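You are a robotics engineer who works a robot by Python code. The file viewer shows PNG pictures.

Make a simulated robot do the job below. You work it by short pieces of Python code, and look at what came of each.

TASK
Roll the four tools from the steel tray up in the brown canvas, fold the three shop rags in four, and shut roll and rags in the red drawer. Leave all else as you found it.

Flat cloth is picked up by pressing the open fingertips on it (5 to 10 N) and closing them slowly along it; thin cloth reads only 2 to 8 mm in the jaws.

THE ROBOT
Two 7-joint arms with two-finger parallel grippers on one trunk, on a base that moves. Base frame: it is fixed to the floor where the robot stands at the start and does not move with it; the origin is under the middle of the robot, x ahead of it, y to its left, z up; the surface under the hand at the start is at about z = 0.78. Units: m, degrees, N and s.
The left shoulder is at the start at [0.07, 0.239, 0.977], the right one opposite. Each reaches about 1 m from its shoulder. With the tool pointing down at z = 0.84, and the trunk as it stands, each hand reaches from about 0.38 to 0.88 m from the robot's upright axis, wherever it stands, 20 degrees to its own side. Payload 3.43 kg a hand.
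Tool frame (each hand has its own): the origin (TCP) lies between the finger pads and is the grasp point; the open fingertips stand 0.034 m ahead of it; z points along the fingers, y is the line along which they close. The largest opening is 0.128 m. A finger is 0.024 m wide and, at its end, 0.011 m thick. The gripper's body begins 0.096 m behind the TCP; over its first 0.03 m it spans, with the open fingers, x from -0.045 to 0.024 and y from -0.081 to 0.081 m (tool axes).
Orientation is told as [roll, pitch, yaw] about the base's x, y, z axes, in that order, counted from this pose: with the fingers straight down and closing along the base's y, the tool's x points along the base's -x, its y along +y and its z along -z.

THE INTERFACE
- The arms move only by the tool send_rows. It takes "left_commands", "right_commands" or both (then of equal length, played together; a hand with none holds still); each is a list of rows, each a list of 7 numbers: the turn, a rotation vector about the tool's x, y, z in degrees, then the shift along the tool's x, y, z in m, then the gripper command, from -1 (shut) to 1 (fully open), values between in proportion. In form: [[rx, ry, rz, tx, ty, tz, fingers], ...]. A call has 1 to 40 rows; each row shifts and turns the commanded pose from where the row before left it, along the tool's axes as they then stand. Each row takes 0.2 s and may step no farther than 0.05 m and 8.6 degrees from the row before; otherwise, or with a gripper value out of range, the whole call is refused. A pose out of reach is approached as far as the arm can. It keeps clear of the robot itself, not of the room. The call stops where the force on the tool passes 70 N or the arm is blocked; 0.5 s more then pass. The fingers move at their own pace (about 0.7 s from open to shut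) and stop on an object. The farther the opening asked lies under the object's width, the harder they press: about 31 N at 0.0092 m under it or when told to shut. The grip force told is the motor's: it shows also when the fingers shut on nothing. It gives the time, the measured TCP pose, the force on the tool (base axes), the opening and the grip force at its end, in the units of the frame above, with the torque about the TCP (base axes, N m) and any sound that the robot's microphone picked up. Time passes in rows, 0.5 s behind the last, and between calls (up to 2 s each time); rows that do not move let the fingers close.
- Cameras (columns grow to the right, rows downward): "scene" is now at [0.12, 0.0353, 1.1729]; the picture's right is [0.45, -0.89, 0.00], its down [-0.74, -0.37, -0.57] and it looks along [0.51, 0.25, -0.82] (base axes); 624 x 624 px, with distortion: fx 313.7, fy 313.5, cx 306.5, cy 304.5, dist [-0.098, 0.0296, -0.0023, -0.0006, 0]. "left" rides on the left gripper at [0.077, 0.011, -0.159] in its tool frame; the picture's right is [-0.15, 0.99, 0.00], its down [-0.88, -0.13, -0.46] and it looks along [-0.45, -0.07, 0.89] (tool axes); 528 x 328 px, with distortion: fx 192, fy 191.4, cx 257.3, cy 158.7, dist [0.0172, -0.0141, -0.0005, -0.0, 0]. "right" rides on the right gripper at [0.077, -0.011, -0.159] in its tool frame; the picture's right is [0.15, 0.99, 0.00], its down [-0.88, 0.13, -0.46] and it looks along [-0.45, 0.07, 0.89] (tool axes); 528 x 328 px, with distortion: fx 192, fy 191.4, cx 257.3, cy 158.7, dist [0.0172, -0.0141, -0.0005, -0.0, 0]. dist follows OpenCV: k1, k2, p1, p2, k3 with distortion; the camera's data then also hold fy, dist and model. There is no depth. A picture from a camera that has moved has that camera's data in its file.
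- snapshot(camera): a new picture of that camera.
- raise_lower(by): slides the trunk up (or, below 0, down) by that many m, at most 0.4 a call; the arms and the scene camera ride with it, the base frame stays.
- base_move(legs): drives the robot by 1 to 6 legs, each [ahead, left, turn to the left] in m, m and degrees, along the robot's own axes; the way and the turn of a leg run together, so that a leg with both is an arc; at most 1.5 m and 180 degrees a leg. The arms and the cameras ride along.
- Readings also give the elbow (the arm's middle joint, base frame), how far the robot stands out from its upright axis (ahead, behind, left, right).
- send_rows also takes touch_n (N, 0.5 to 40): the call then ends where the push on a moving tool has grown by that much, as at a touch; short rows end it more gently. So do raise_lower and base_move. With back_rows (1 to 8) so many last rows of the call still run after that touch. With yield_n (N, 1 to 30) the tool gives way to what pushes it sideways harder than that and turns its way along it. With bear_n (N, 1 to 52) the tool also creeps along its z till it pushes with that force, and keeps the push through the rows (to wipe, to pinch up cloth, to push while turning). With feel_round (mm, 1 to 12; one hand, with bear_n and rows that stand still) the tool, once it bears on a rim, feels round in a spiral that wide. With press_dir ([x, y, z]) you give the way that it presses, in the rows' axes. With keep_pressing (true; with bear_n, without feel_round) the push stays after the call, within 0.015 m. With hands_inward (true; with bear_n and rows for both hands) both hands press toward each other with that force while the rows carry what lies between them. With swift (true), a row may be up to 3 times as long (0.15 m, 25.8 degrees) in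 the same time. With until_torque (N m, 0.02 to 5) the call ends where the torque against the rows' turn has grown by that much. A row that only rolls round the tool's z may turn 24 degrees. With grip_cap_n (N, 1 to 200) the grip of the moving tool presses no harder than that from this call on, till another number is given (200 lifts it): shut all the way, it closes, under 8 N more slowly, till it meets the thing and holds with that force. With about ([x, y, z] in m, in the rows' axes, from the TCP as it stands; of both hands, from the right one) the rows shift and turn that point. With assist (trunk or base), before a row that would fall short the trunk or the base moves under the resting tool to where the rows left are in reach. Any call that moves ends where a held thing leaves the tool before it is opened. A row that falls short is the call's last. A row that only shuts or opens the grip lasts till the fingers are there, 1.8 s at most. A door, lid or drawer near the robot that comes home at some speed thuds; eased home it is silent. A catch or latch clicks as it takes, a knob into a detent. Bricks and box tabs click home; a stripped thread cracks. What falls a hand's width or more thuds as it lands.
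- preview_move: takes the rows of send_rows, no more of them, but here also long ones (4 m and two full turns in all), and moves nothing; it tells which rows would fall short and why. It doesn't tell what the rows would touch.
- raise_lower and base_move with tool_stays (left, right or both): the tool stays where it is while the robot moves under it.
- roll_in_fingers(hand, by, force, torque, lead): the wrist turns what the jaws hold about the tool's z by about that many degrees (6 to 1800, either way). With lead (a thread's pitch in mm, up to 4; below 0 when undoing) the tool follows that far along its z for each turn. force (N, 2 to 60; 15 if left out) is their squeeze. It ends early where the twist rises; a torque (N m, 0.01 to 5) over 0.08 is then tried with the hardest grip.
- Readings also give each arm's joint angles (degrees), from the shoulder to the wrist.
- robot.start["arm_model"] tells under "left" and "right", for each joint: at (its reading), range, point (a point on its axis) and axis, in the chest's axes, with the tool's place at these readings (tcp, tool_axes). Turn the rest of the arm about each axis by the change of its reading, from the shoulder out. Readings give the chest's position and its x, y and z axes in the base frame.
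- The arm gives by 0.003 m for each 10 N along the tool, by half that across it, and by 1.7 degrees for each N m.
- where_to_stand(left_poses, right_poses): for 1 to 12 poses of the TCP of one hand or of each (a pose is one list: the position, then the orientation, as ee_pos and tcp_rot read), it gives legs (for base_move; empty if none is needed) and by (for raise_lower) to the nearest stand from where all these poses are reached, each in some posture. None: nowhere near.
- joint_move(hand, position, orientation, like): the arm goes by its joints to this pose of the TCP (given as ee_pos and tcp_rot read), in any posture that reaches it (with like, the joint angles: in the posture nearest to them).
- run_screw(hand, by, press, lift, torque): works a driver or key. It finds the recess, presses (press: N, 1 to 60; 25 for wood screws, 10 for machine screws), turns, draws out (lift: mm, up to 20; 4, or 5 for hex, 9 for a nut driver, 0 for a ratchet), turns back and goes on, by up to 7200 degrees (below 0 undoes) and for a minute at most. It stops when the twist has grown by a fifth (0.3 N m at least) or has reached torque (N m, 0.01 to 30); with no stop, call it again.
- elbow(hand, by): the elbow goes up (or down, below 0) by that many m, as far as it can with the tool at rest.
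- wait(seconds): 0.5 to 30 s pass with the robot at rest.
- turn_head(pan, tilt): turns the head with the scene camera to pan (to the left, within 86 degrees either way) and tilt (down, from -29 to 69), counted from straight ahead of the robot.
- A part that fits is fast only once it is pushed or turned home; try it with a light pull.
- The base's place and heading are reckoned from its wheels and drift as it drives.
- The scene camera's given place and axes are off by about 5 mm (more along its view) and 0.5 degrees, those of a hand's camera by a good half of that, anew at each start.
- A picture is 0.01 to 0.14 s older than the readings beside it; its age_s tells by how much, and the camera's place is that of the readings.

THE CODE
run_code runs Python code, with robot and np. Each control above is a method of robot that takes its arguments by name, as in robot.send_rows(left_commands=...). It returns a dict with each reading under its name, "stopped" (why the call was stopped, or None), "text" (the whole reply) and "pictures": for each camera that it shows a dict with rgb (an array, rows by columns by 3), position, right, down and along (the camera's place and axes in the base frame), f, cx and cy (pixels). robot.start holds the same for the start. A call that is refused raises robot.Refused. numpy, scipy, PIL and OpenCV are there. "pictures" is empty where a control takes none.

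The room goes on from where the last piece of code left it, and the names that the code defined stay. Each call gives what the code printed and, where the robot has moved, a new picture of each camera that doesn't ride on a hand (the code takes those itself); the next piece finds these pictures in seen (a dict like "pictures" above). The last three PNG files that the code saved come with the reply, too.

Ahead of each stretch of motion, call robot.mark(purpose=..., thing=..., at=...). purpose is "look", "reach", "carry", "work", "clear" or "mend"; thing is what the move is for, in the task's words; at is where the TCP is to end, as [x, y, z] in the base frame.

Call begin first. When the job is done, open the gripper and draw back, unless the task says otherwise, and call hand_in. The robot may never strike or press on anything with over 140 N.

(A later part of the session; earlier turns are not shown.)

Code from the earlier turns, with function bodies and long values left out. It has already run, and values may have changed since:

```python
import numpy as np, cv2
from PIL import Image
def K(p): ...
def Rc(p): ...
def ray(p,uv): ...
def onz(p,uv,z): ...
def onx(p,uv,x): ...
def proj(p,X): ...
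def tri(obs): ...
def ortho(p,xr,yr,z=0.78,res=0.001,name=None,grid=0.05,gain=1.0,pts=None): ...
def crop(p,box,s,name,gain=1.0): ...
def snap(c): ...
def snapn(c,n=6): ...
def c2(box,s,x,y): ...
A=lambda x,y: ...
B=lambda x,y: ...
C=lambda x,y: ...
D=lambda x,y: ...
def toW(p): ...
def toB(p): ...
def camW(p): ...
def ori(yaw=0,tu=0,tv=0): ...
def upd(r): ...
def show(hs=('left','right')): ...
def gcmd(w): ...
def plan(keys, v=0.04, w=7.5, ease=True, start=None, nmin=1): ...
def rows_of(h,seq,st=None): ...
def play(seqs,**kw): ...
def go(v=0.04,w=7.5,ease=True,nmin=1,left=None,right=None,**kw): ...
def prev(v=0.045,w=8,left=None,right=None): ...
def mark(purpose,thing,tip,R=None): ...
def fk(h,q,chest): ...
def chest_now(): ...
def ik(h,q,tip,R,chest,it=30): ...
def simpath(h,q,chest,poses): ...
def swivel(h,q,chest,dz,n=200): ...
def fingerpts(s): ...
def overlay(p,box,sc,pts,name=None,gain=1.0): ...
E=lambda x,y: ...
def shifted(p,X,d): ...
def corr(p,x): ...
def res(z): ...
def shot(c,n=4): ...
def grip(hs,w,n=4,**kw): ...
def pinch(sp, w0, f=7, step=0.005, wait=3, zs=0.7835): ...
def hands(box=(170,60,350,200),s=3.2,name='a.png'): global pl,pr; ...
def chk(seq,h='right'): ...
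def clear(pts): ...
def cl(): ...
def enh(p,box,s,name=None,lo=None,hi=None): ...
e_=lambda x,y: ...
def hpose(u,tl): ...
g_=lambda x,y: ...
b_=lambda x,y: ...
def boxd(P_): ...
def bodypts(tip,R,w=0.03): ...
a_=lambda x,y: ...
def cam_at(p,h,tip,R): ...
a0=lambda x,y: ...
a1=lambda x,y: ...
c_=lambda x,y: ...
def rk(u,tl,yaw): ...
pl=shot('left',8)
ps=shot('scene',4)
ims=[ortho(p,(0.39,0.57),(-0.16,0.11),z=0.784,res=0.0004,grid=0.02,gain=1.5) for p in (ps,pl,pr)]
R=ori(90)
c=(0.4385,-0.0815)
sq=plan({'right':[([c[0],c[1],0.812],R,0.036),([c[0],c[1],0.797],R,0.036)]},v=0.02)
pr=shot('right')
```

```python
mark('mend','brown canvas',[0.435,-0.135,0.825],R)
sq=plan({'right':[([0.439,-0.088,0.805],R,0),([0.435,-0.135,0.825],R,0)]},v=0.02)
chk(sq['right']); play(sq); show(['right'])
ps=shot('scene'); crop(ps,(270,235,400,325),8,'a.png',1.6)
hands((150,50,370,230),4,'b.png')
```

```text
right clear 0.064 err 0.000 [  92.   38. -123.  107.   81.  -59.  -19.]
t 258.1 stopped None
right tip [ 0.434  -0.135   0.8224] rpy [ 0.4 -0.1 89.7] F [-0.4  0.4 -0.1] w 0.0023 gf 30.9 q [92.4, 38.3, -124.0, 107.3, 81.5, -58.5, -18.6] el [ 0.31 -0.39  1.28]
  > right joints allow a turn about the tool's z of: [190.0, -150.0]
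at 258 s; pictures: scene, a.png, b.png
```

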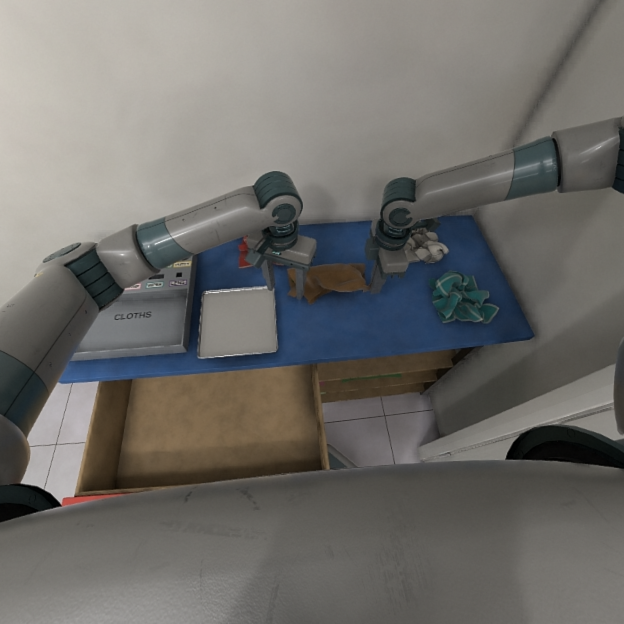

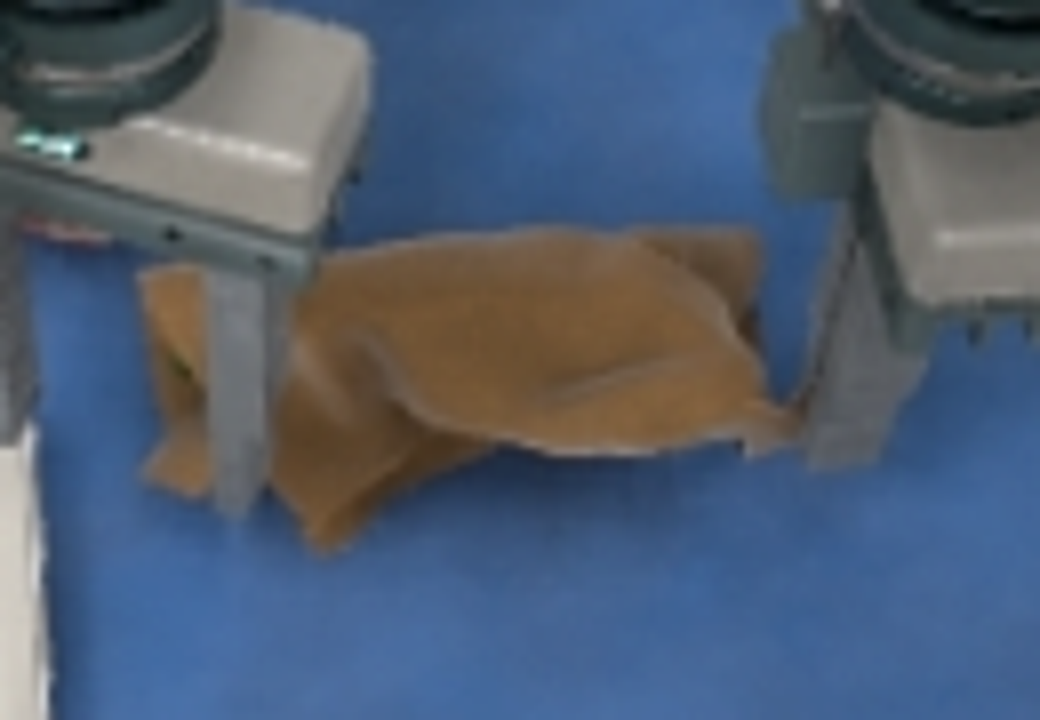

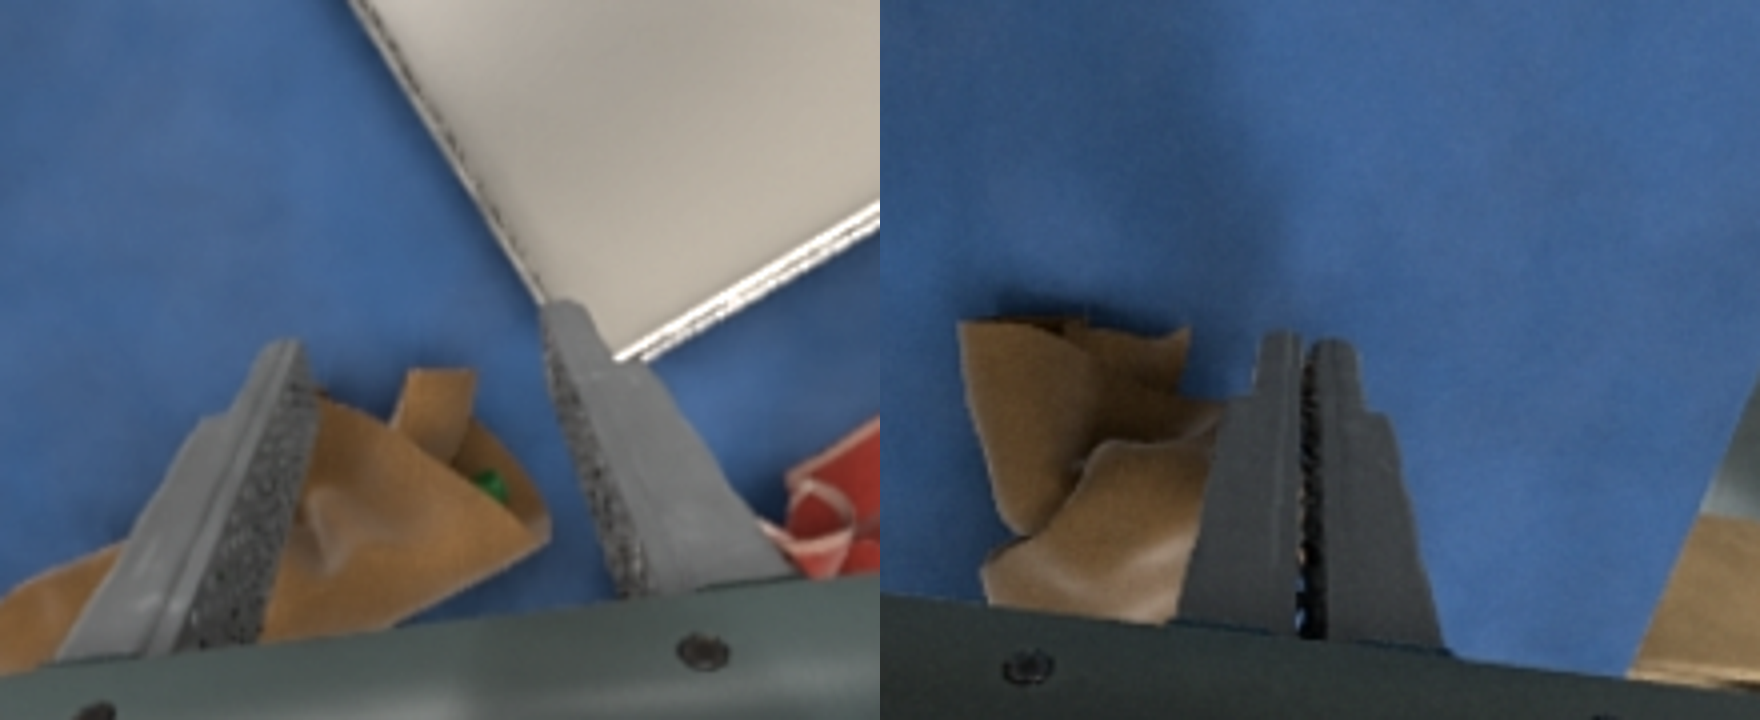

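```python
R=ori(0)
mark('mend','brown canvas',[0.447,0.024,0.782],R)
go(left=[([0.444,0.028,0.825],R,0.05)],v=0.025); show(['left'])
pl=shot('left',6); ps=shot('scene')
crop(pl,(190,90,330,210),7,'a.png',1.6)
Image.fromarray(np.vstack([ortho(p,(0.40,0.52),(-0.06,0.10),z=0.784,res=0.00025,grid=0.02,gain=1.5) for p in (ps,pl)])).save('b.png')
```

```text
t 259.6 stopped None
left tip [0.4445 0.0279 0.8258] rpy [-0.1  0.1  0.3] F [-0.   0.3  0.2] w 0.0505 gf 0.1 q [57.8, 5.9, -73.1, 87.6, 56.8, -99.7, 73.8] el [0.32 0.34 1.06]
  > left joints allow a turn about the tool's z of: [250.0, -110.0]
at 260 s; pictures: scene, a.png, b.png
```

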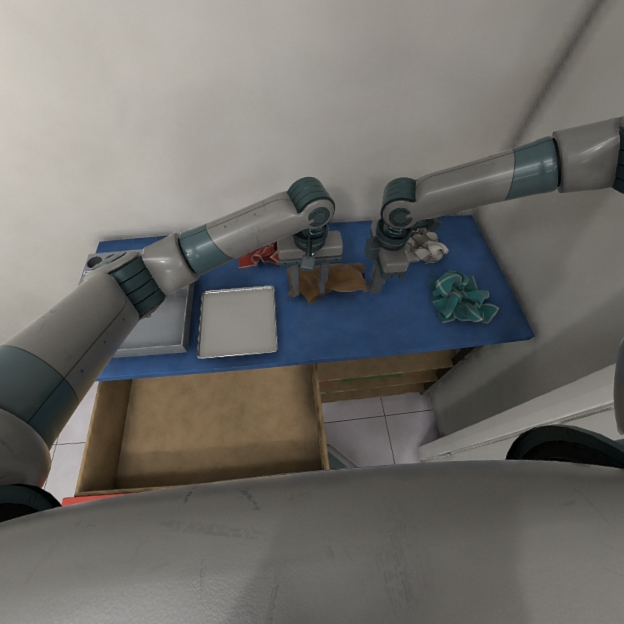

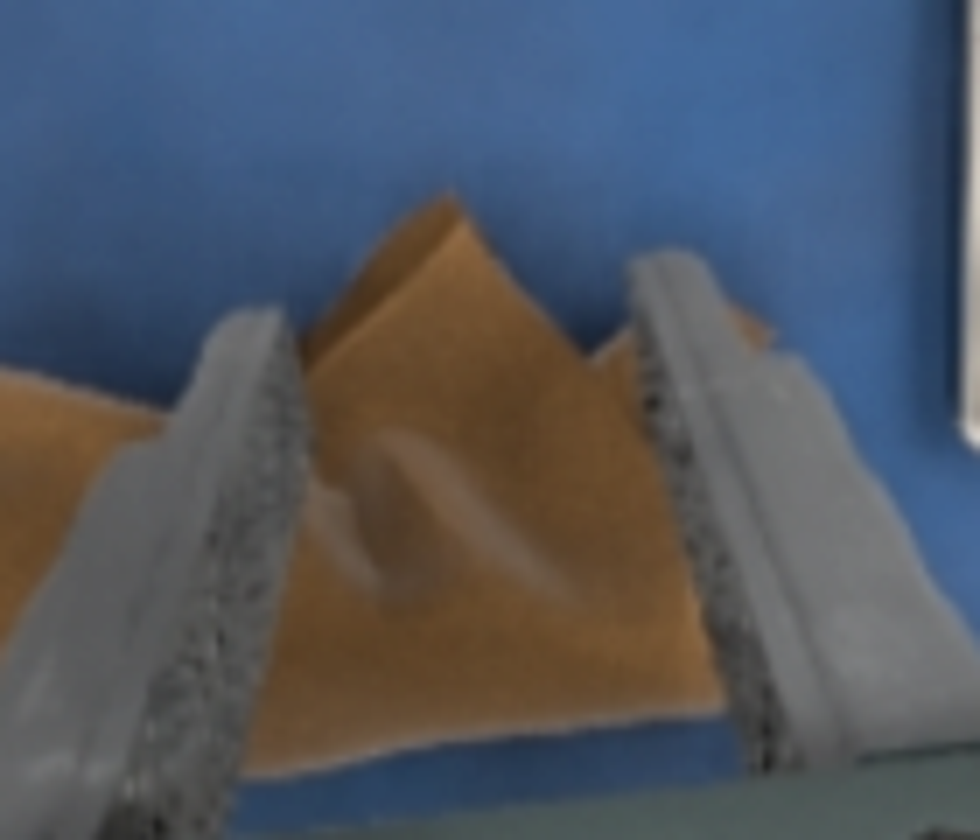

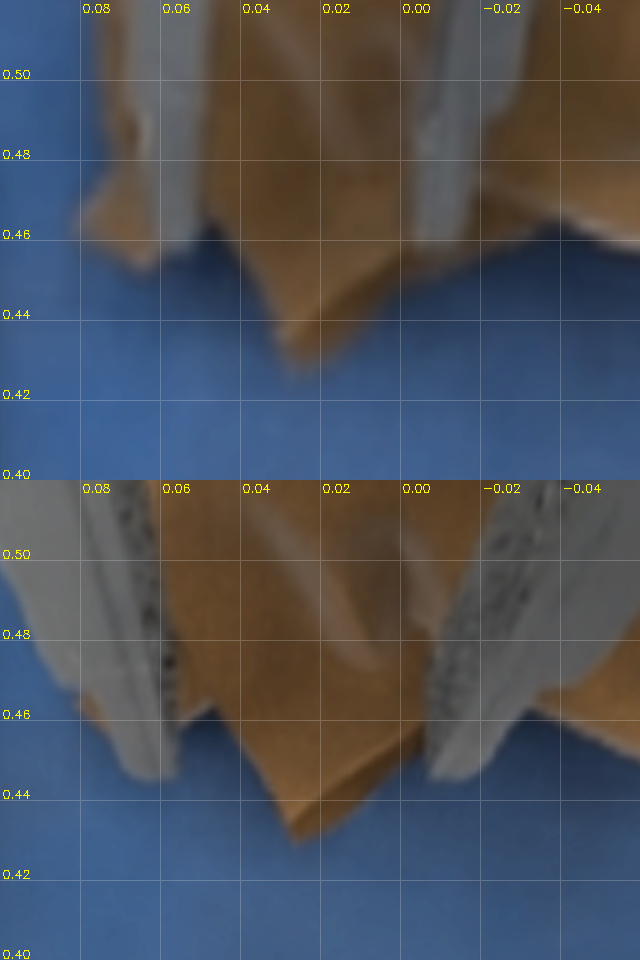

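```python
R=ori(-8)
pinch({'left':((0.4415,0.0225),R,0)},0.05,f=7,step=0.007,wait=2)
pl=shot('left'); crop(pl,(170,70,350,210),5,'a.png',1.6)
```

```text
t 265.6 stopped None
left tip [0.4416 0.0224 0.7799] rpy [-0.3 -0.4 -8.1] F [-0.3 -0.1  7.2] w 0.0019 gf 30.9 q [55.5, 5.4, -76.2, 84.1, 54.2, -94.4, 64.4] el [0.31 0.34 1.04]
  > left joints allow a turn about the tool's z of: [240.0, -140.0]
at 266 s; pictures: scene, a.png
```

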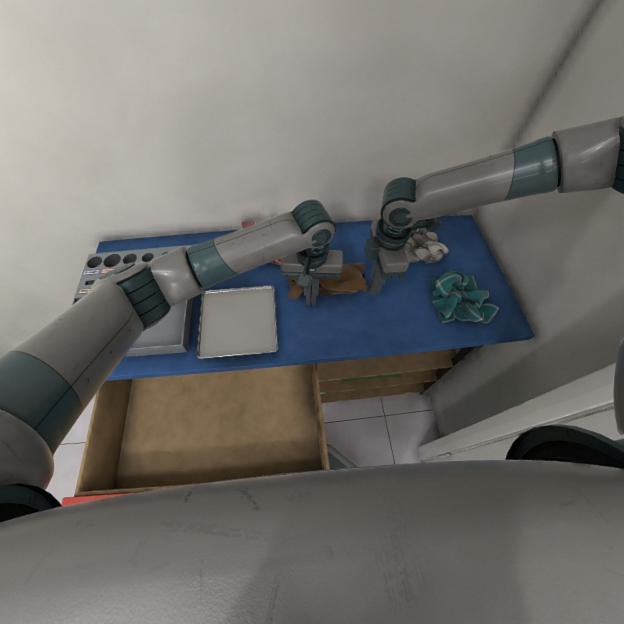

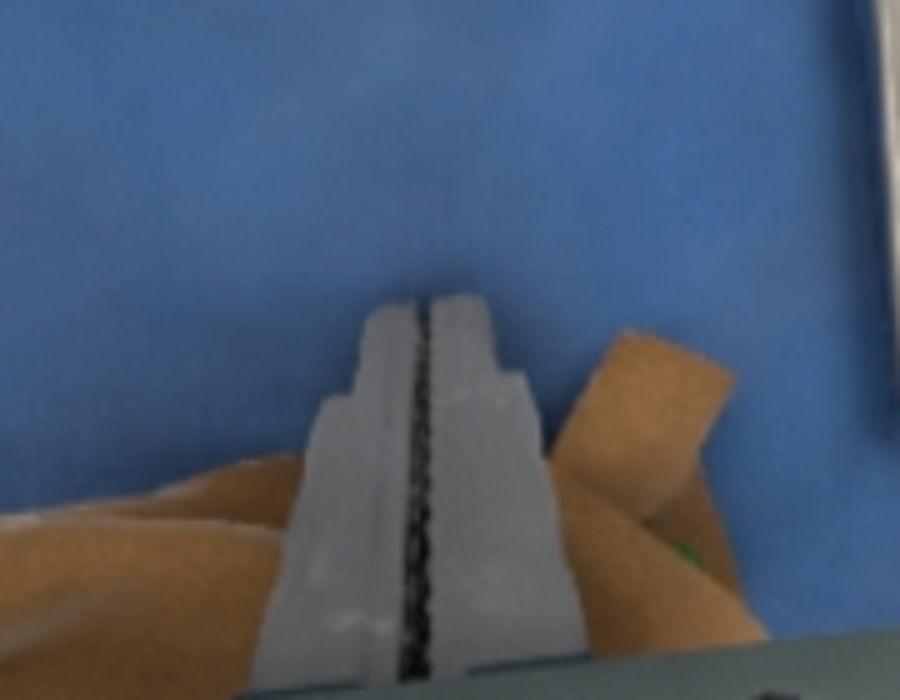

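```python
mark('mend','brown canvas',[0.56,0.078,0.885],ori(-90))
keys={'left':[([0.447,0.035,0.812],ori(-25),0),([0.475,0.068,0.858],ori(-62),0),([0.52,0.076,0.885],ori(-85),0),([0.56,0.078,0.885],ori(-90),0)],
      'right':[([0.443,-0.135,0.832],ori(90),0),([0.475,-0.134,0.860],ori(90),0),([0.52,-0.133,0.885],ori(90),0),([0.56,-0.133,0.885],ori(90),0)]}
sq=plan(keys,v=0.02)
chk(sq['right']); play(sq); show(['left','right'])
ps=shot('scene'); crop(ps,(255,205,400,325),7,'a.png',1.6)
hands((130,30,390,230),3.6,'b.png')
```

```text
right clear 0.064 err 0.000 [  94.   31. -117.   83.   97.  -66.  -40.]
t 269.1 stopped None
left tip [0.5598 0.0768 0.8828] rpy [ -0.3   0.  -90. ] F [-0.6 -3.4  0.2] w 0.0019 gf 31.1 q [73.4, 7.7, -80.4, 70.3, 72.1, -91.0, -29.4] el [0.36 0.36 1.16]
right tip [ 0.5607 -0.1308  0.8855] rpy [-0.  -0.2 90.2] F [-0.5  3.3  0.2] w 0.0023 gf 30.9 q [94.7, 31.8, -117.2, 84.6, 96.7, -65.5, -39.4] el [ 0.33 -0.35  1.29]
  > left joints allow a turn about the tool's z of: [140.0, -220.0]
  > right joints allow a turn about the tool's z of: [220.0, -130.0]
at 269 s; pictures: scene, a.png, b.png
```

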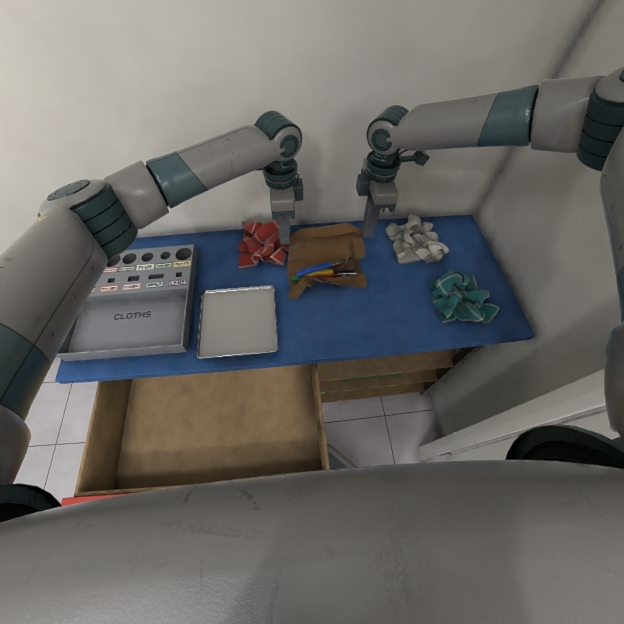

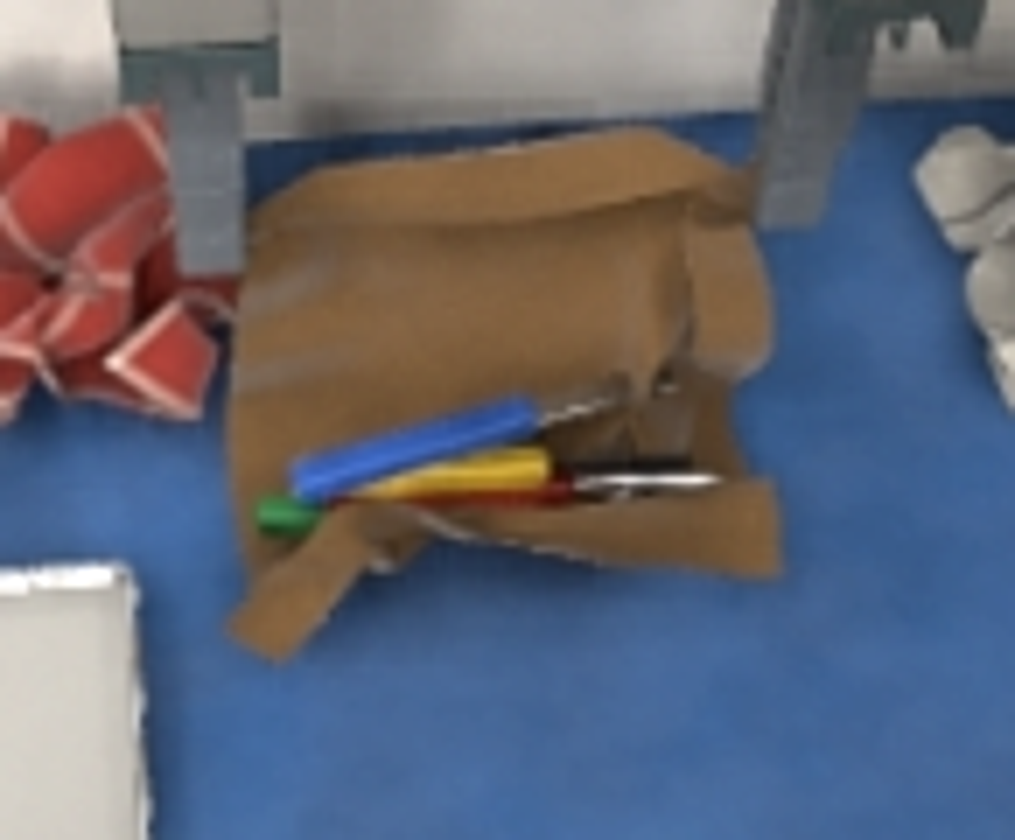

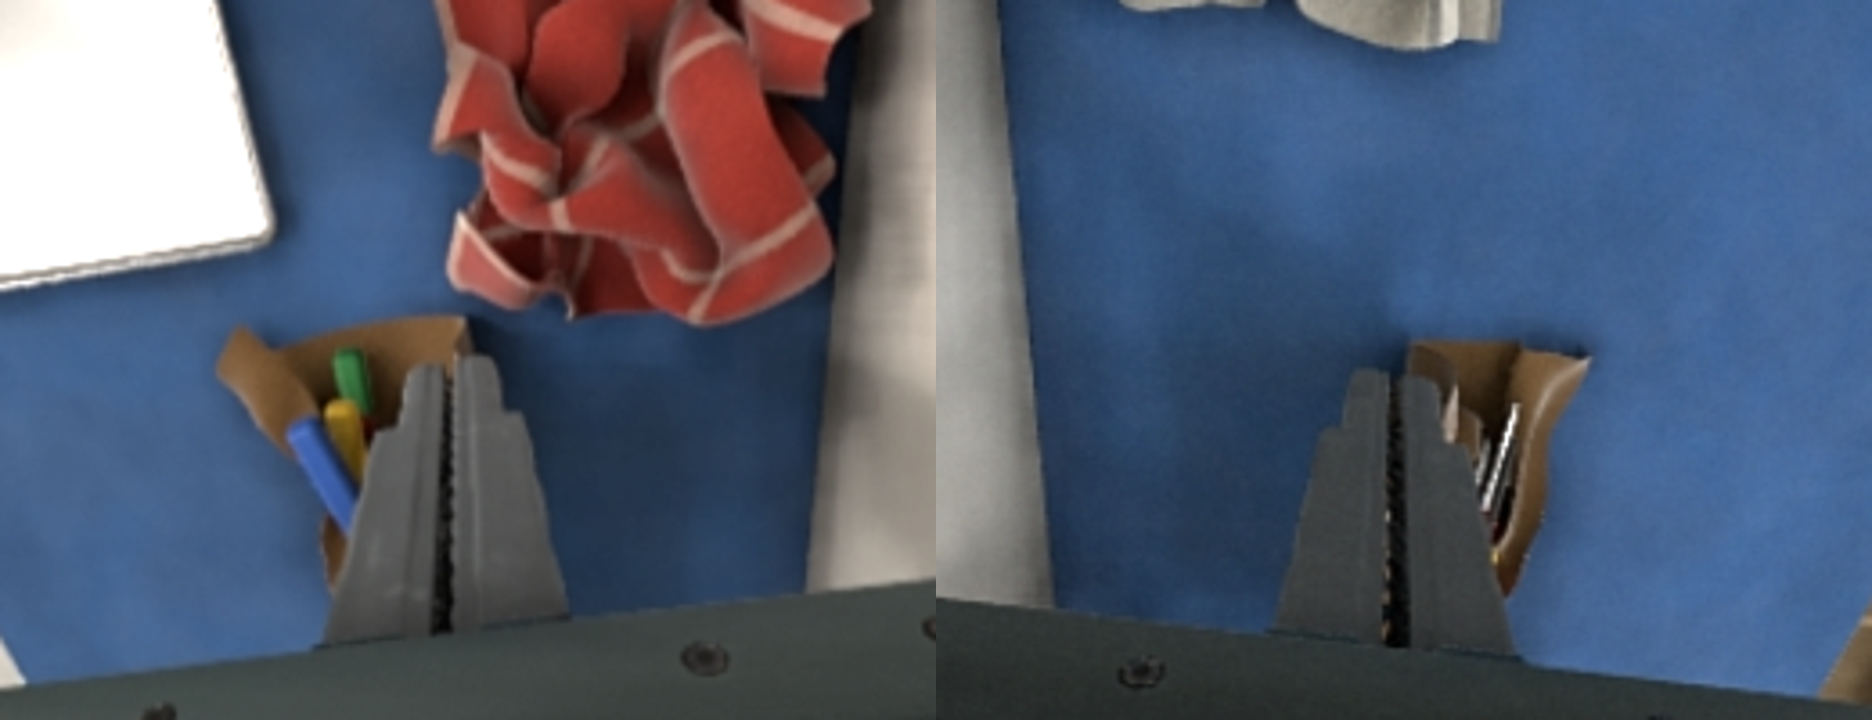

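```python
mark('mend','brown canvas',[0.652,0.042,0.795],ori(-90,14))
keys={'left':[([0.61,0.056,0.858],ori(-90,7),0),([0.642,0.044,0.815],ori(-90,13),0),([0.652,0.042,0.795],ori(-90,14),0)],
      'right':[([0.61,-0.149,0.858],ori(90,7),0),([0.642,-0.161,0.815],ori(90,13),0),([0.652,-0.163,0.795],ori(90,14),0)]}
sq=plan(keys,v=0.02)
chk(sq['right']); chk(sq['left'],'left')
print(ori(-90,14)[:,2],ori(90,14)[:,2])
print(bodypts(np.array([0.652,0.042,0.795]),ori(-90,14),0.03)[:,0].max())
print(prev(**keys))
```

```text
right clear 0.073 err 0.000 [  85.   28. -119.   70.   85.  -49.  -42.]
left clear 0.073 err 0.000 [ 69.  -3. -85.  47.  59. -71. -37.]
[ 0.2419  0.     -0.9703] [ 0.2419  0.     -0.9703]
0.6991441074003989
3 rows: every row is in reach
None
at 269 s; pictures: scene
```

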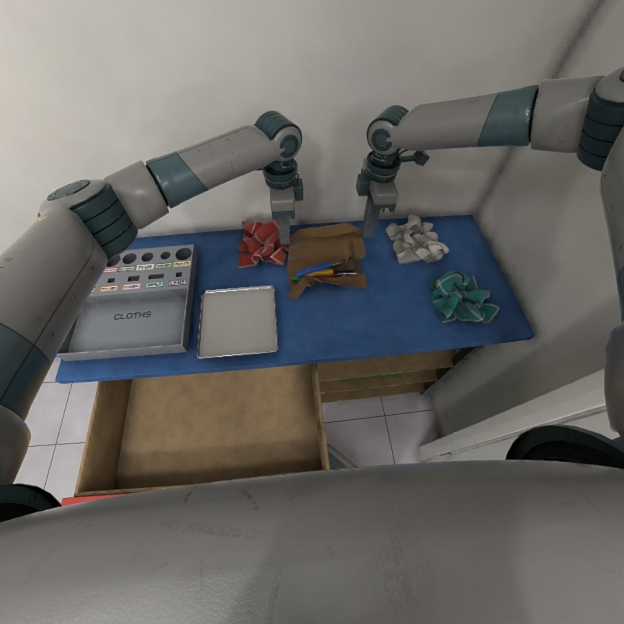

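```python
play(sq); show(['left','right'])
ps=shot('scene'); crop(ps,(255,205,400,325),7,'a.png',1.6)
hands((130,30,390,230),3.6,'b.png')
```

```text
t 271.4 stopped None
left tip [0.6526 0.0422 0.7953] rpy [ 14.    0.  -89.9] F [ 0.  -2.9 -0.1] w 0.0019 gf 31.2 q [68.8, -2.2, -84.4, 48.7, 58.2, -72.0, -36.1] el [0.35 0.28 1.13]
right tip [ 0.652  -0.1651  0.7951] rpy [-14.    0.1  90. ] F [-0.9  3.2 -0.2] w 0.0023 gf 31.1 q [85.8, 28.7, -120.0, 70.8, 84.9, -48.6, -41.2] el [ 0.34 -0.33  1.23]
  > left joints allow a turn about the tool's z of: [140.0, -230.0]
  > right joints allow a turn about the tool's z of: [210.0, -130.0]
at 271 s; pictures: scene, a.png, b.png
```

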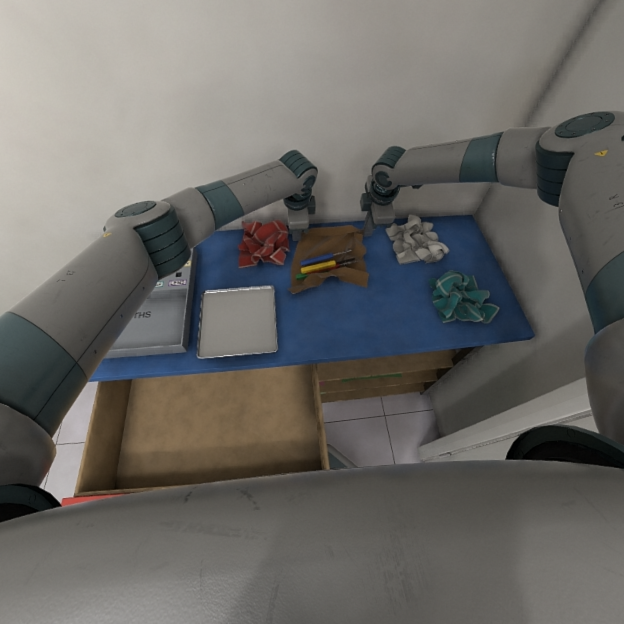

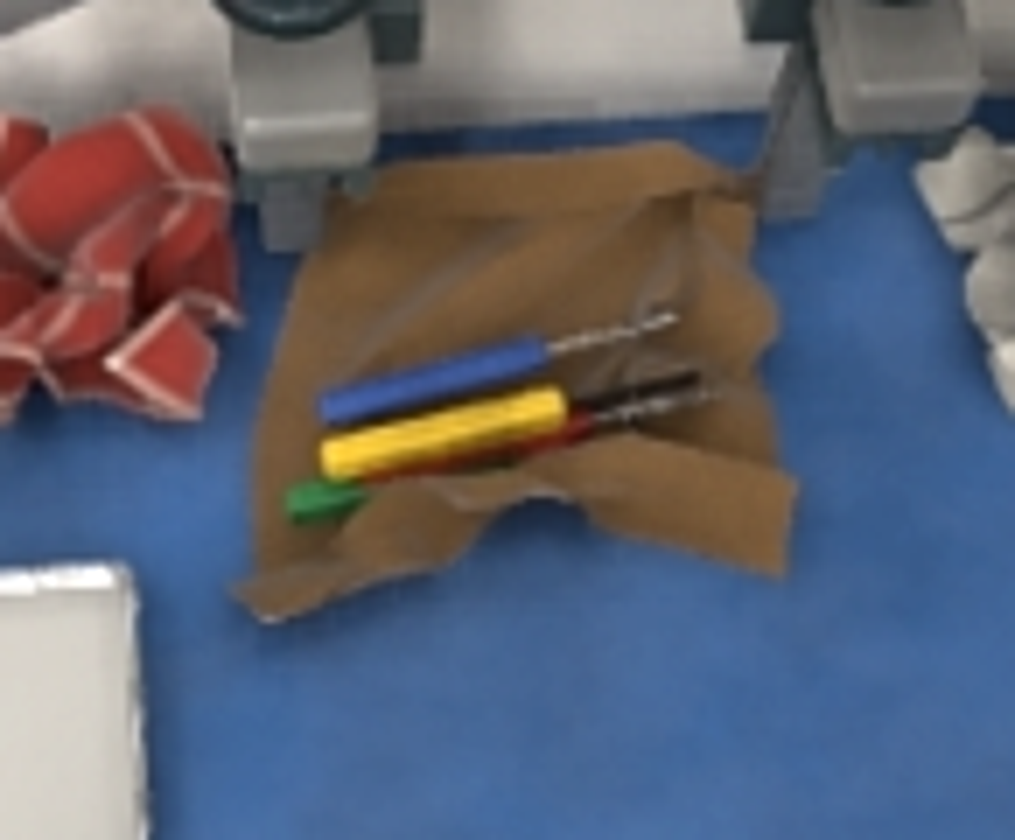

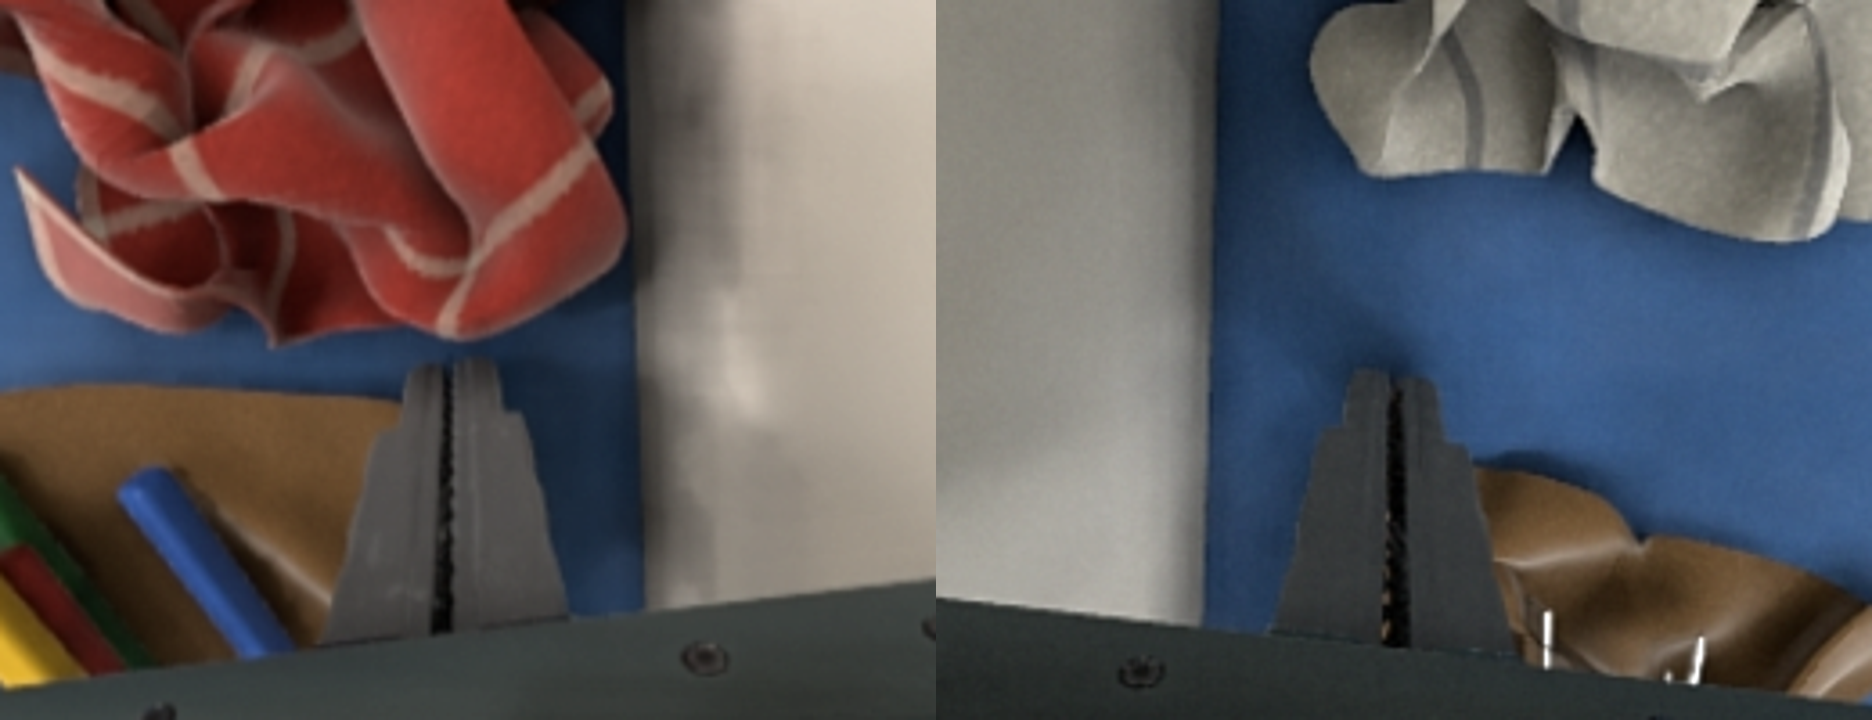

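```python
ps=shot('scene',8)
ortho(ps,(0.42,0.72),(-0.20,0.12),z=0.786,res=0.0003,grid=0.02,gain=1.6,name='a.png')
crop(pl,(0,100,260,260),5,'b.png',1.4)
crop(pr,(268,100,528,260),5,'c.png',1.6)
```

```text
at 271 s; pictures: a.png, b.png, c.png
```

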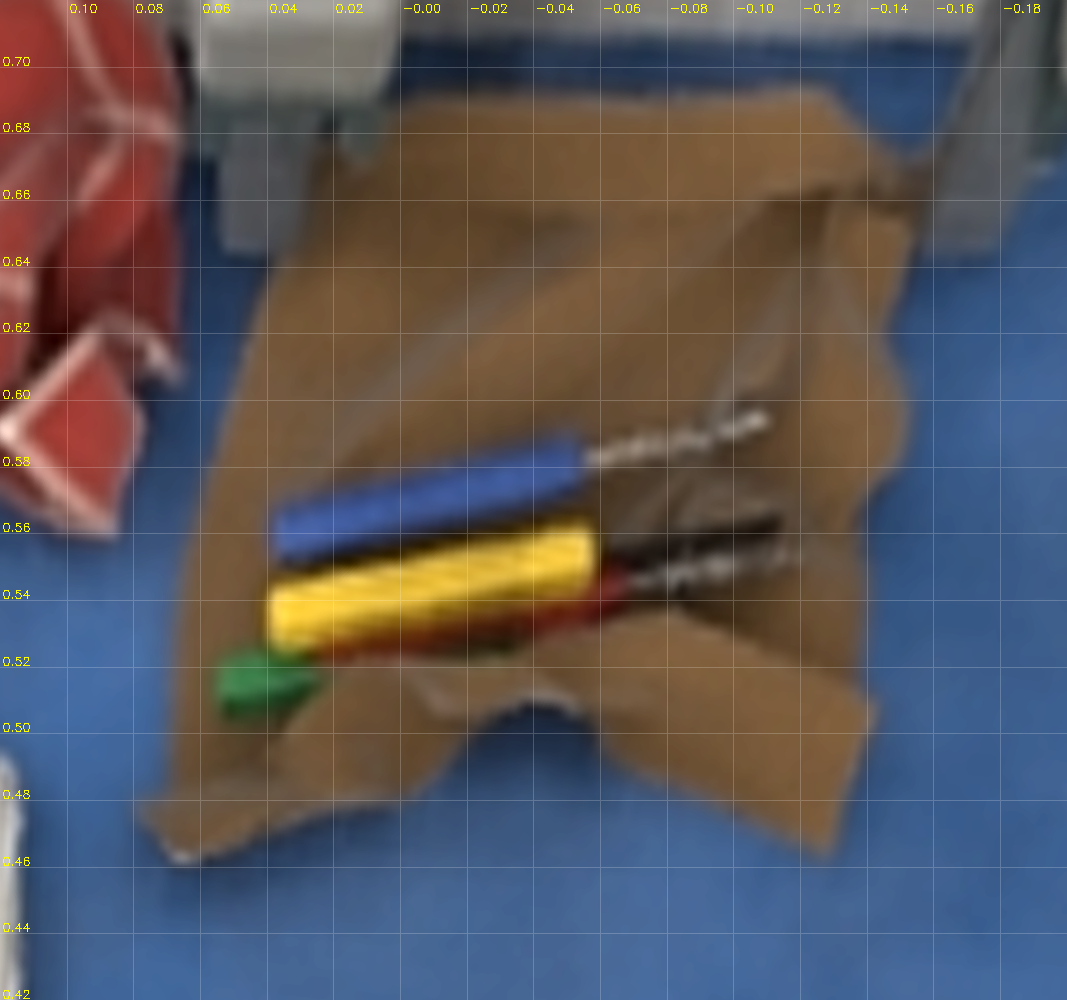

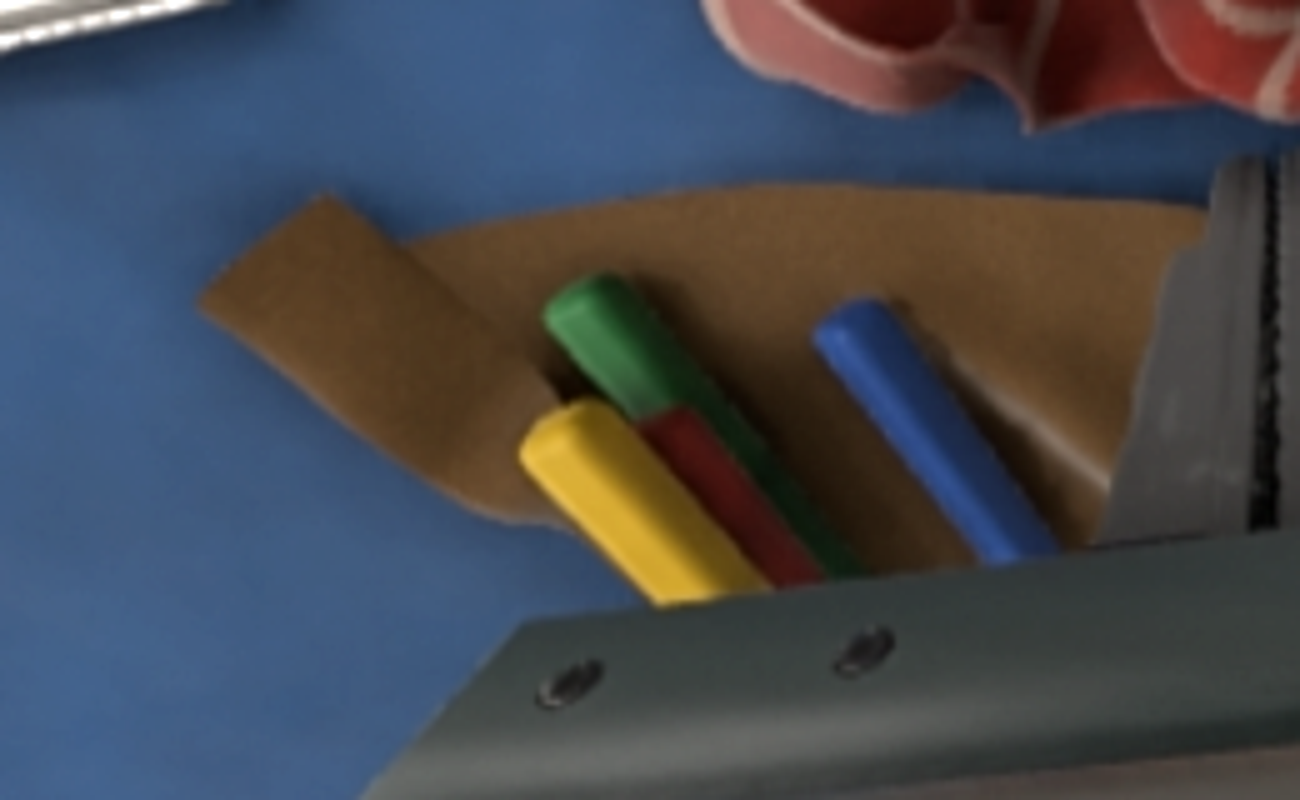

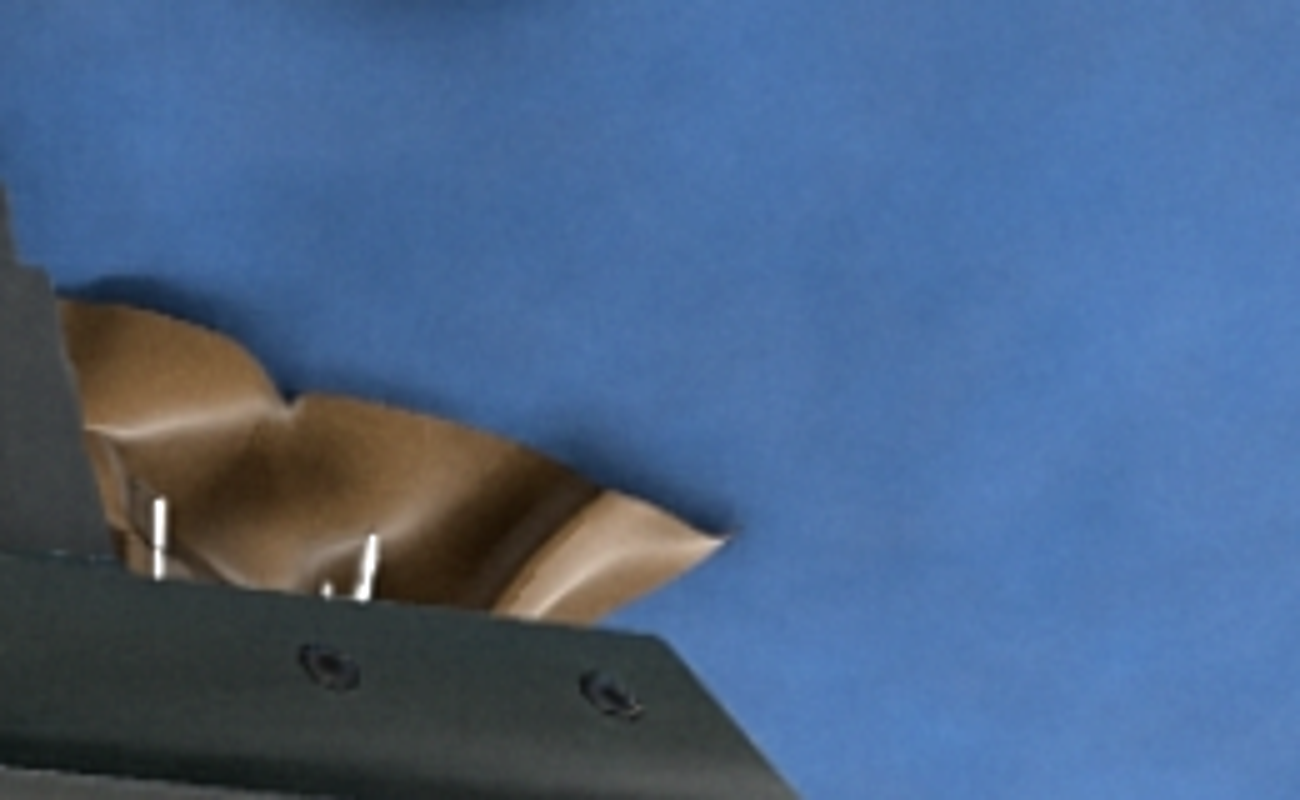

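```python
mark('mend','brown canvas',[0.468,0.066,0.782],ori(-90))
go(left=[(None,None,0.022)],right=[(None,None,0.022)],nmin=2)
keys={'left':[([0.642,0.040,0.835],ori(-90,13),0.03),([0.57,0.05,0.868],ori(-90,6),0.05),([0.47,0.068,0.835],ori(-90),0.055)],
      'right':[([0.642,-0.167,0.835],ori(90,13),0.03),([0.57,-0.155,0.868],ori(70,6),0.05),([0.475,-0.125,0.835],ori(35),0.055)]}
sq=plan(keys,v=0.03)
chk(sq['right']); play(sq); show(['left','right'])
ps=shot('scene'); ortho(ps,(0.42,0.72),(-0.20,0.12),z=0.786,res=0.0004,grid=0.02,gain=1.6,name='a.png')
hands((150,50,370,230),4,'b.png')
```

```text
right clear 0.073 err 0.000 [  93.   35. -122.  100.   87.  -60.   31.]
t 279.7 stopped None
left tip [0.4693 0.0682 0.8343] rpy [  0.3   0.2 -89.9] F [-0.1 -0.  -0.2] w 0.0532 gf 0.1 q [67.0, 11.7, -83.4, 88.2, 66.8, -90.8, -15.3] el [0.34 0.39 1.12]
right tip [ 0.4736 -0.1248  0.8344] rpy [-0.1 -0.4 34.8] F [-0.4  0.1  0.6] w 0.0559 gf 0.0 q [92.9, 35.7, -122.1, 101.1, 85.6, -59.3, 31.6] el [ 0.32 -0.38  1.28]
  > left joints allow a turn about the tool's z of: [160.0, -200.0]
  > right joints allow a turn about the tool's z of: [140.0, -200.0]
at 280 s; pictures: scene, a.png, b.png
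```

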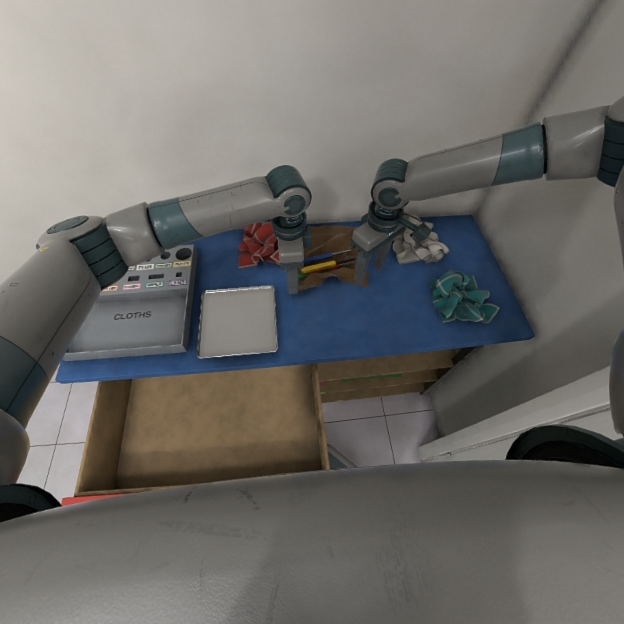

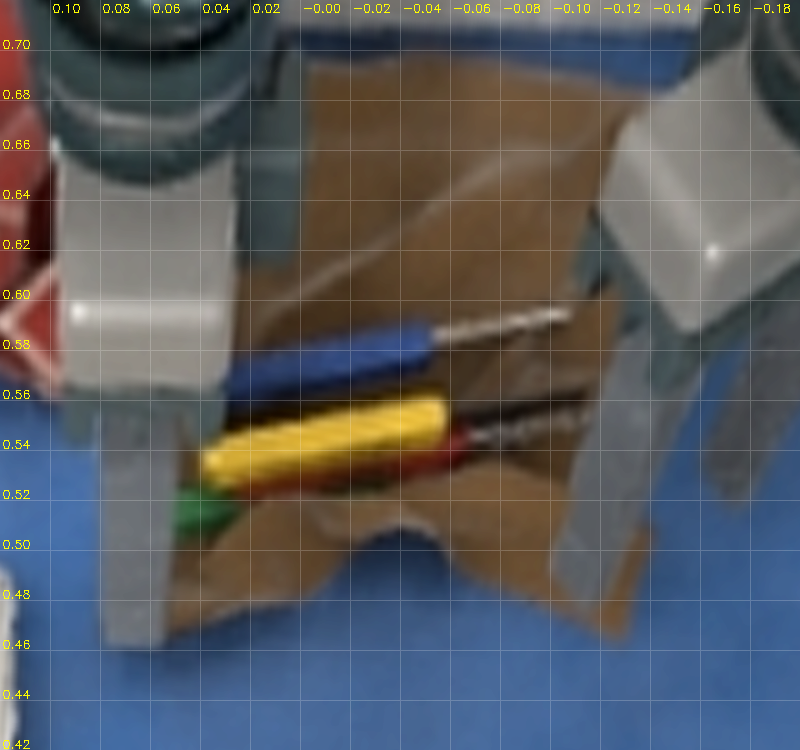

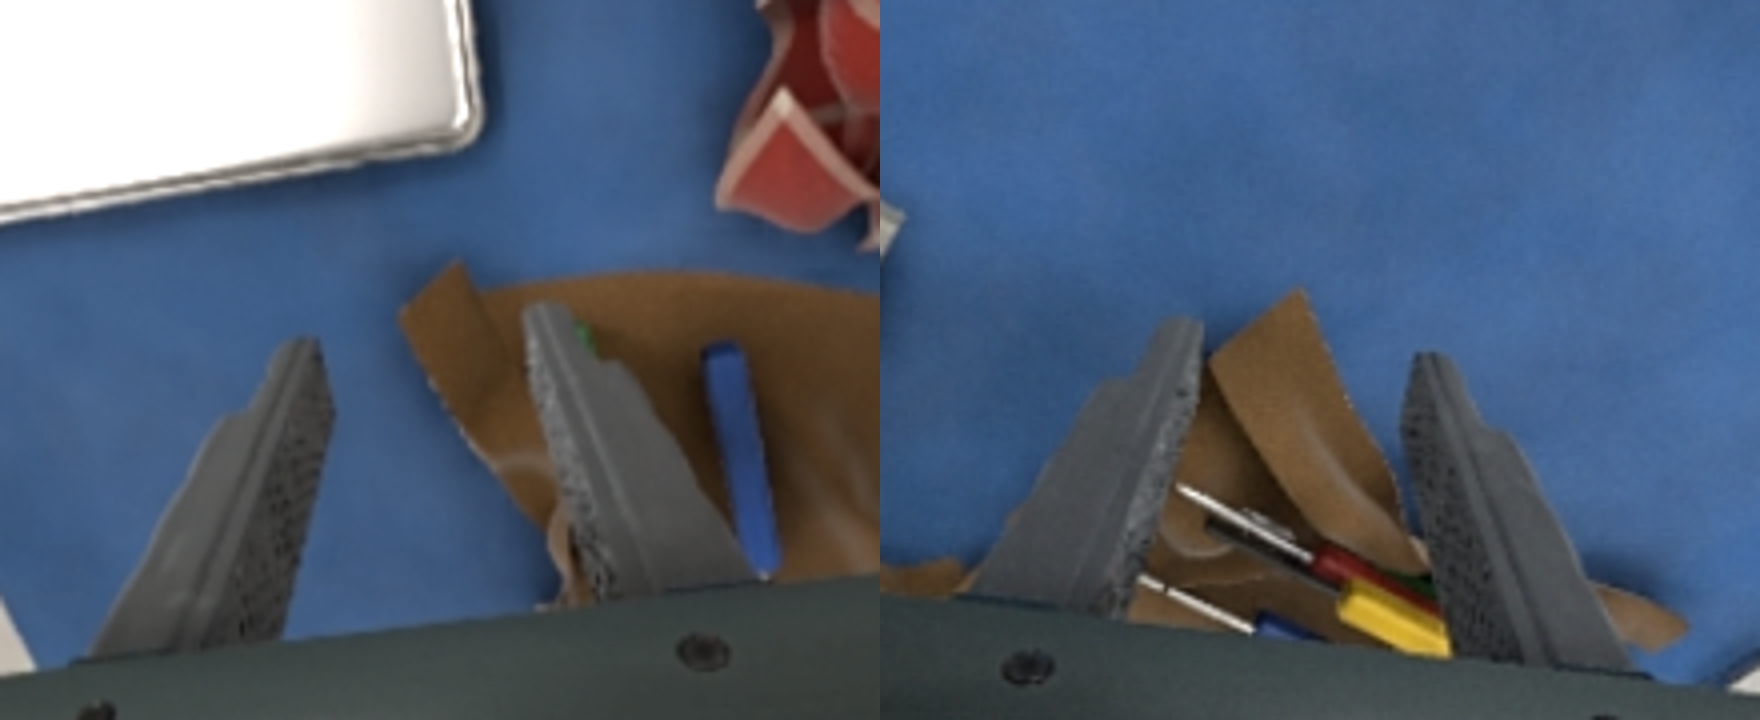

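```python
pr2=shot('right',8); pl2=shot('left',8)
crop(pr2,(200,105,320,225),8,'a.png',1.6)
crop(pl2,(220,100,340,220),8,'b.png',1.6)
ims=[ortho(p,(0.44,0.60),(-0.17,0.11),z=0.786,res=0.00025,grid=0.02,gain=1.5) for p in (pl2,pr2)]
Image.fromarray(np.vstack(ims)).save('c.png')
```

```text
at 280 s; pictures: a.png, b.png, c.png
```

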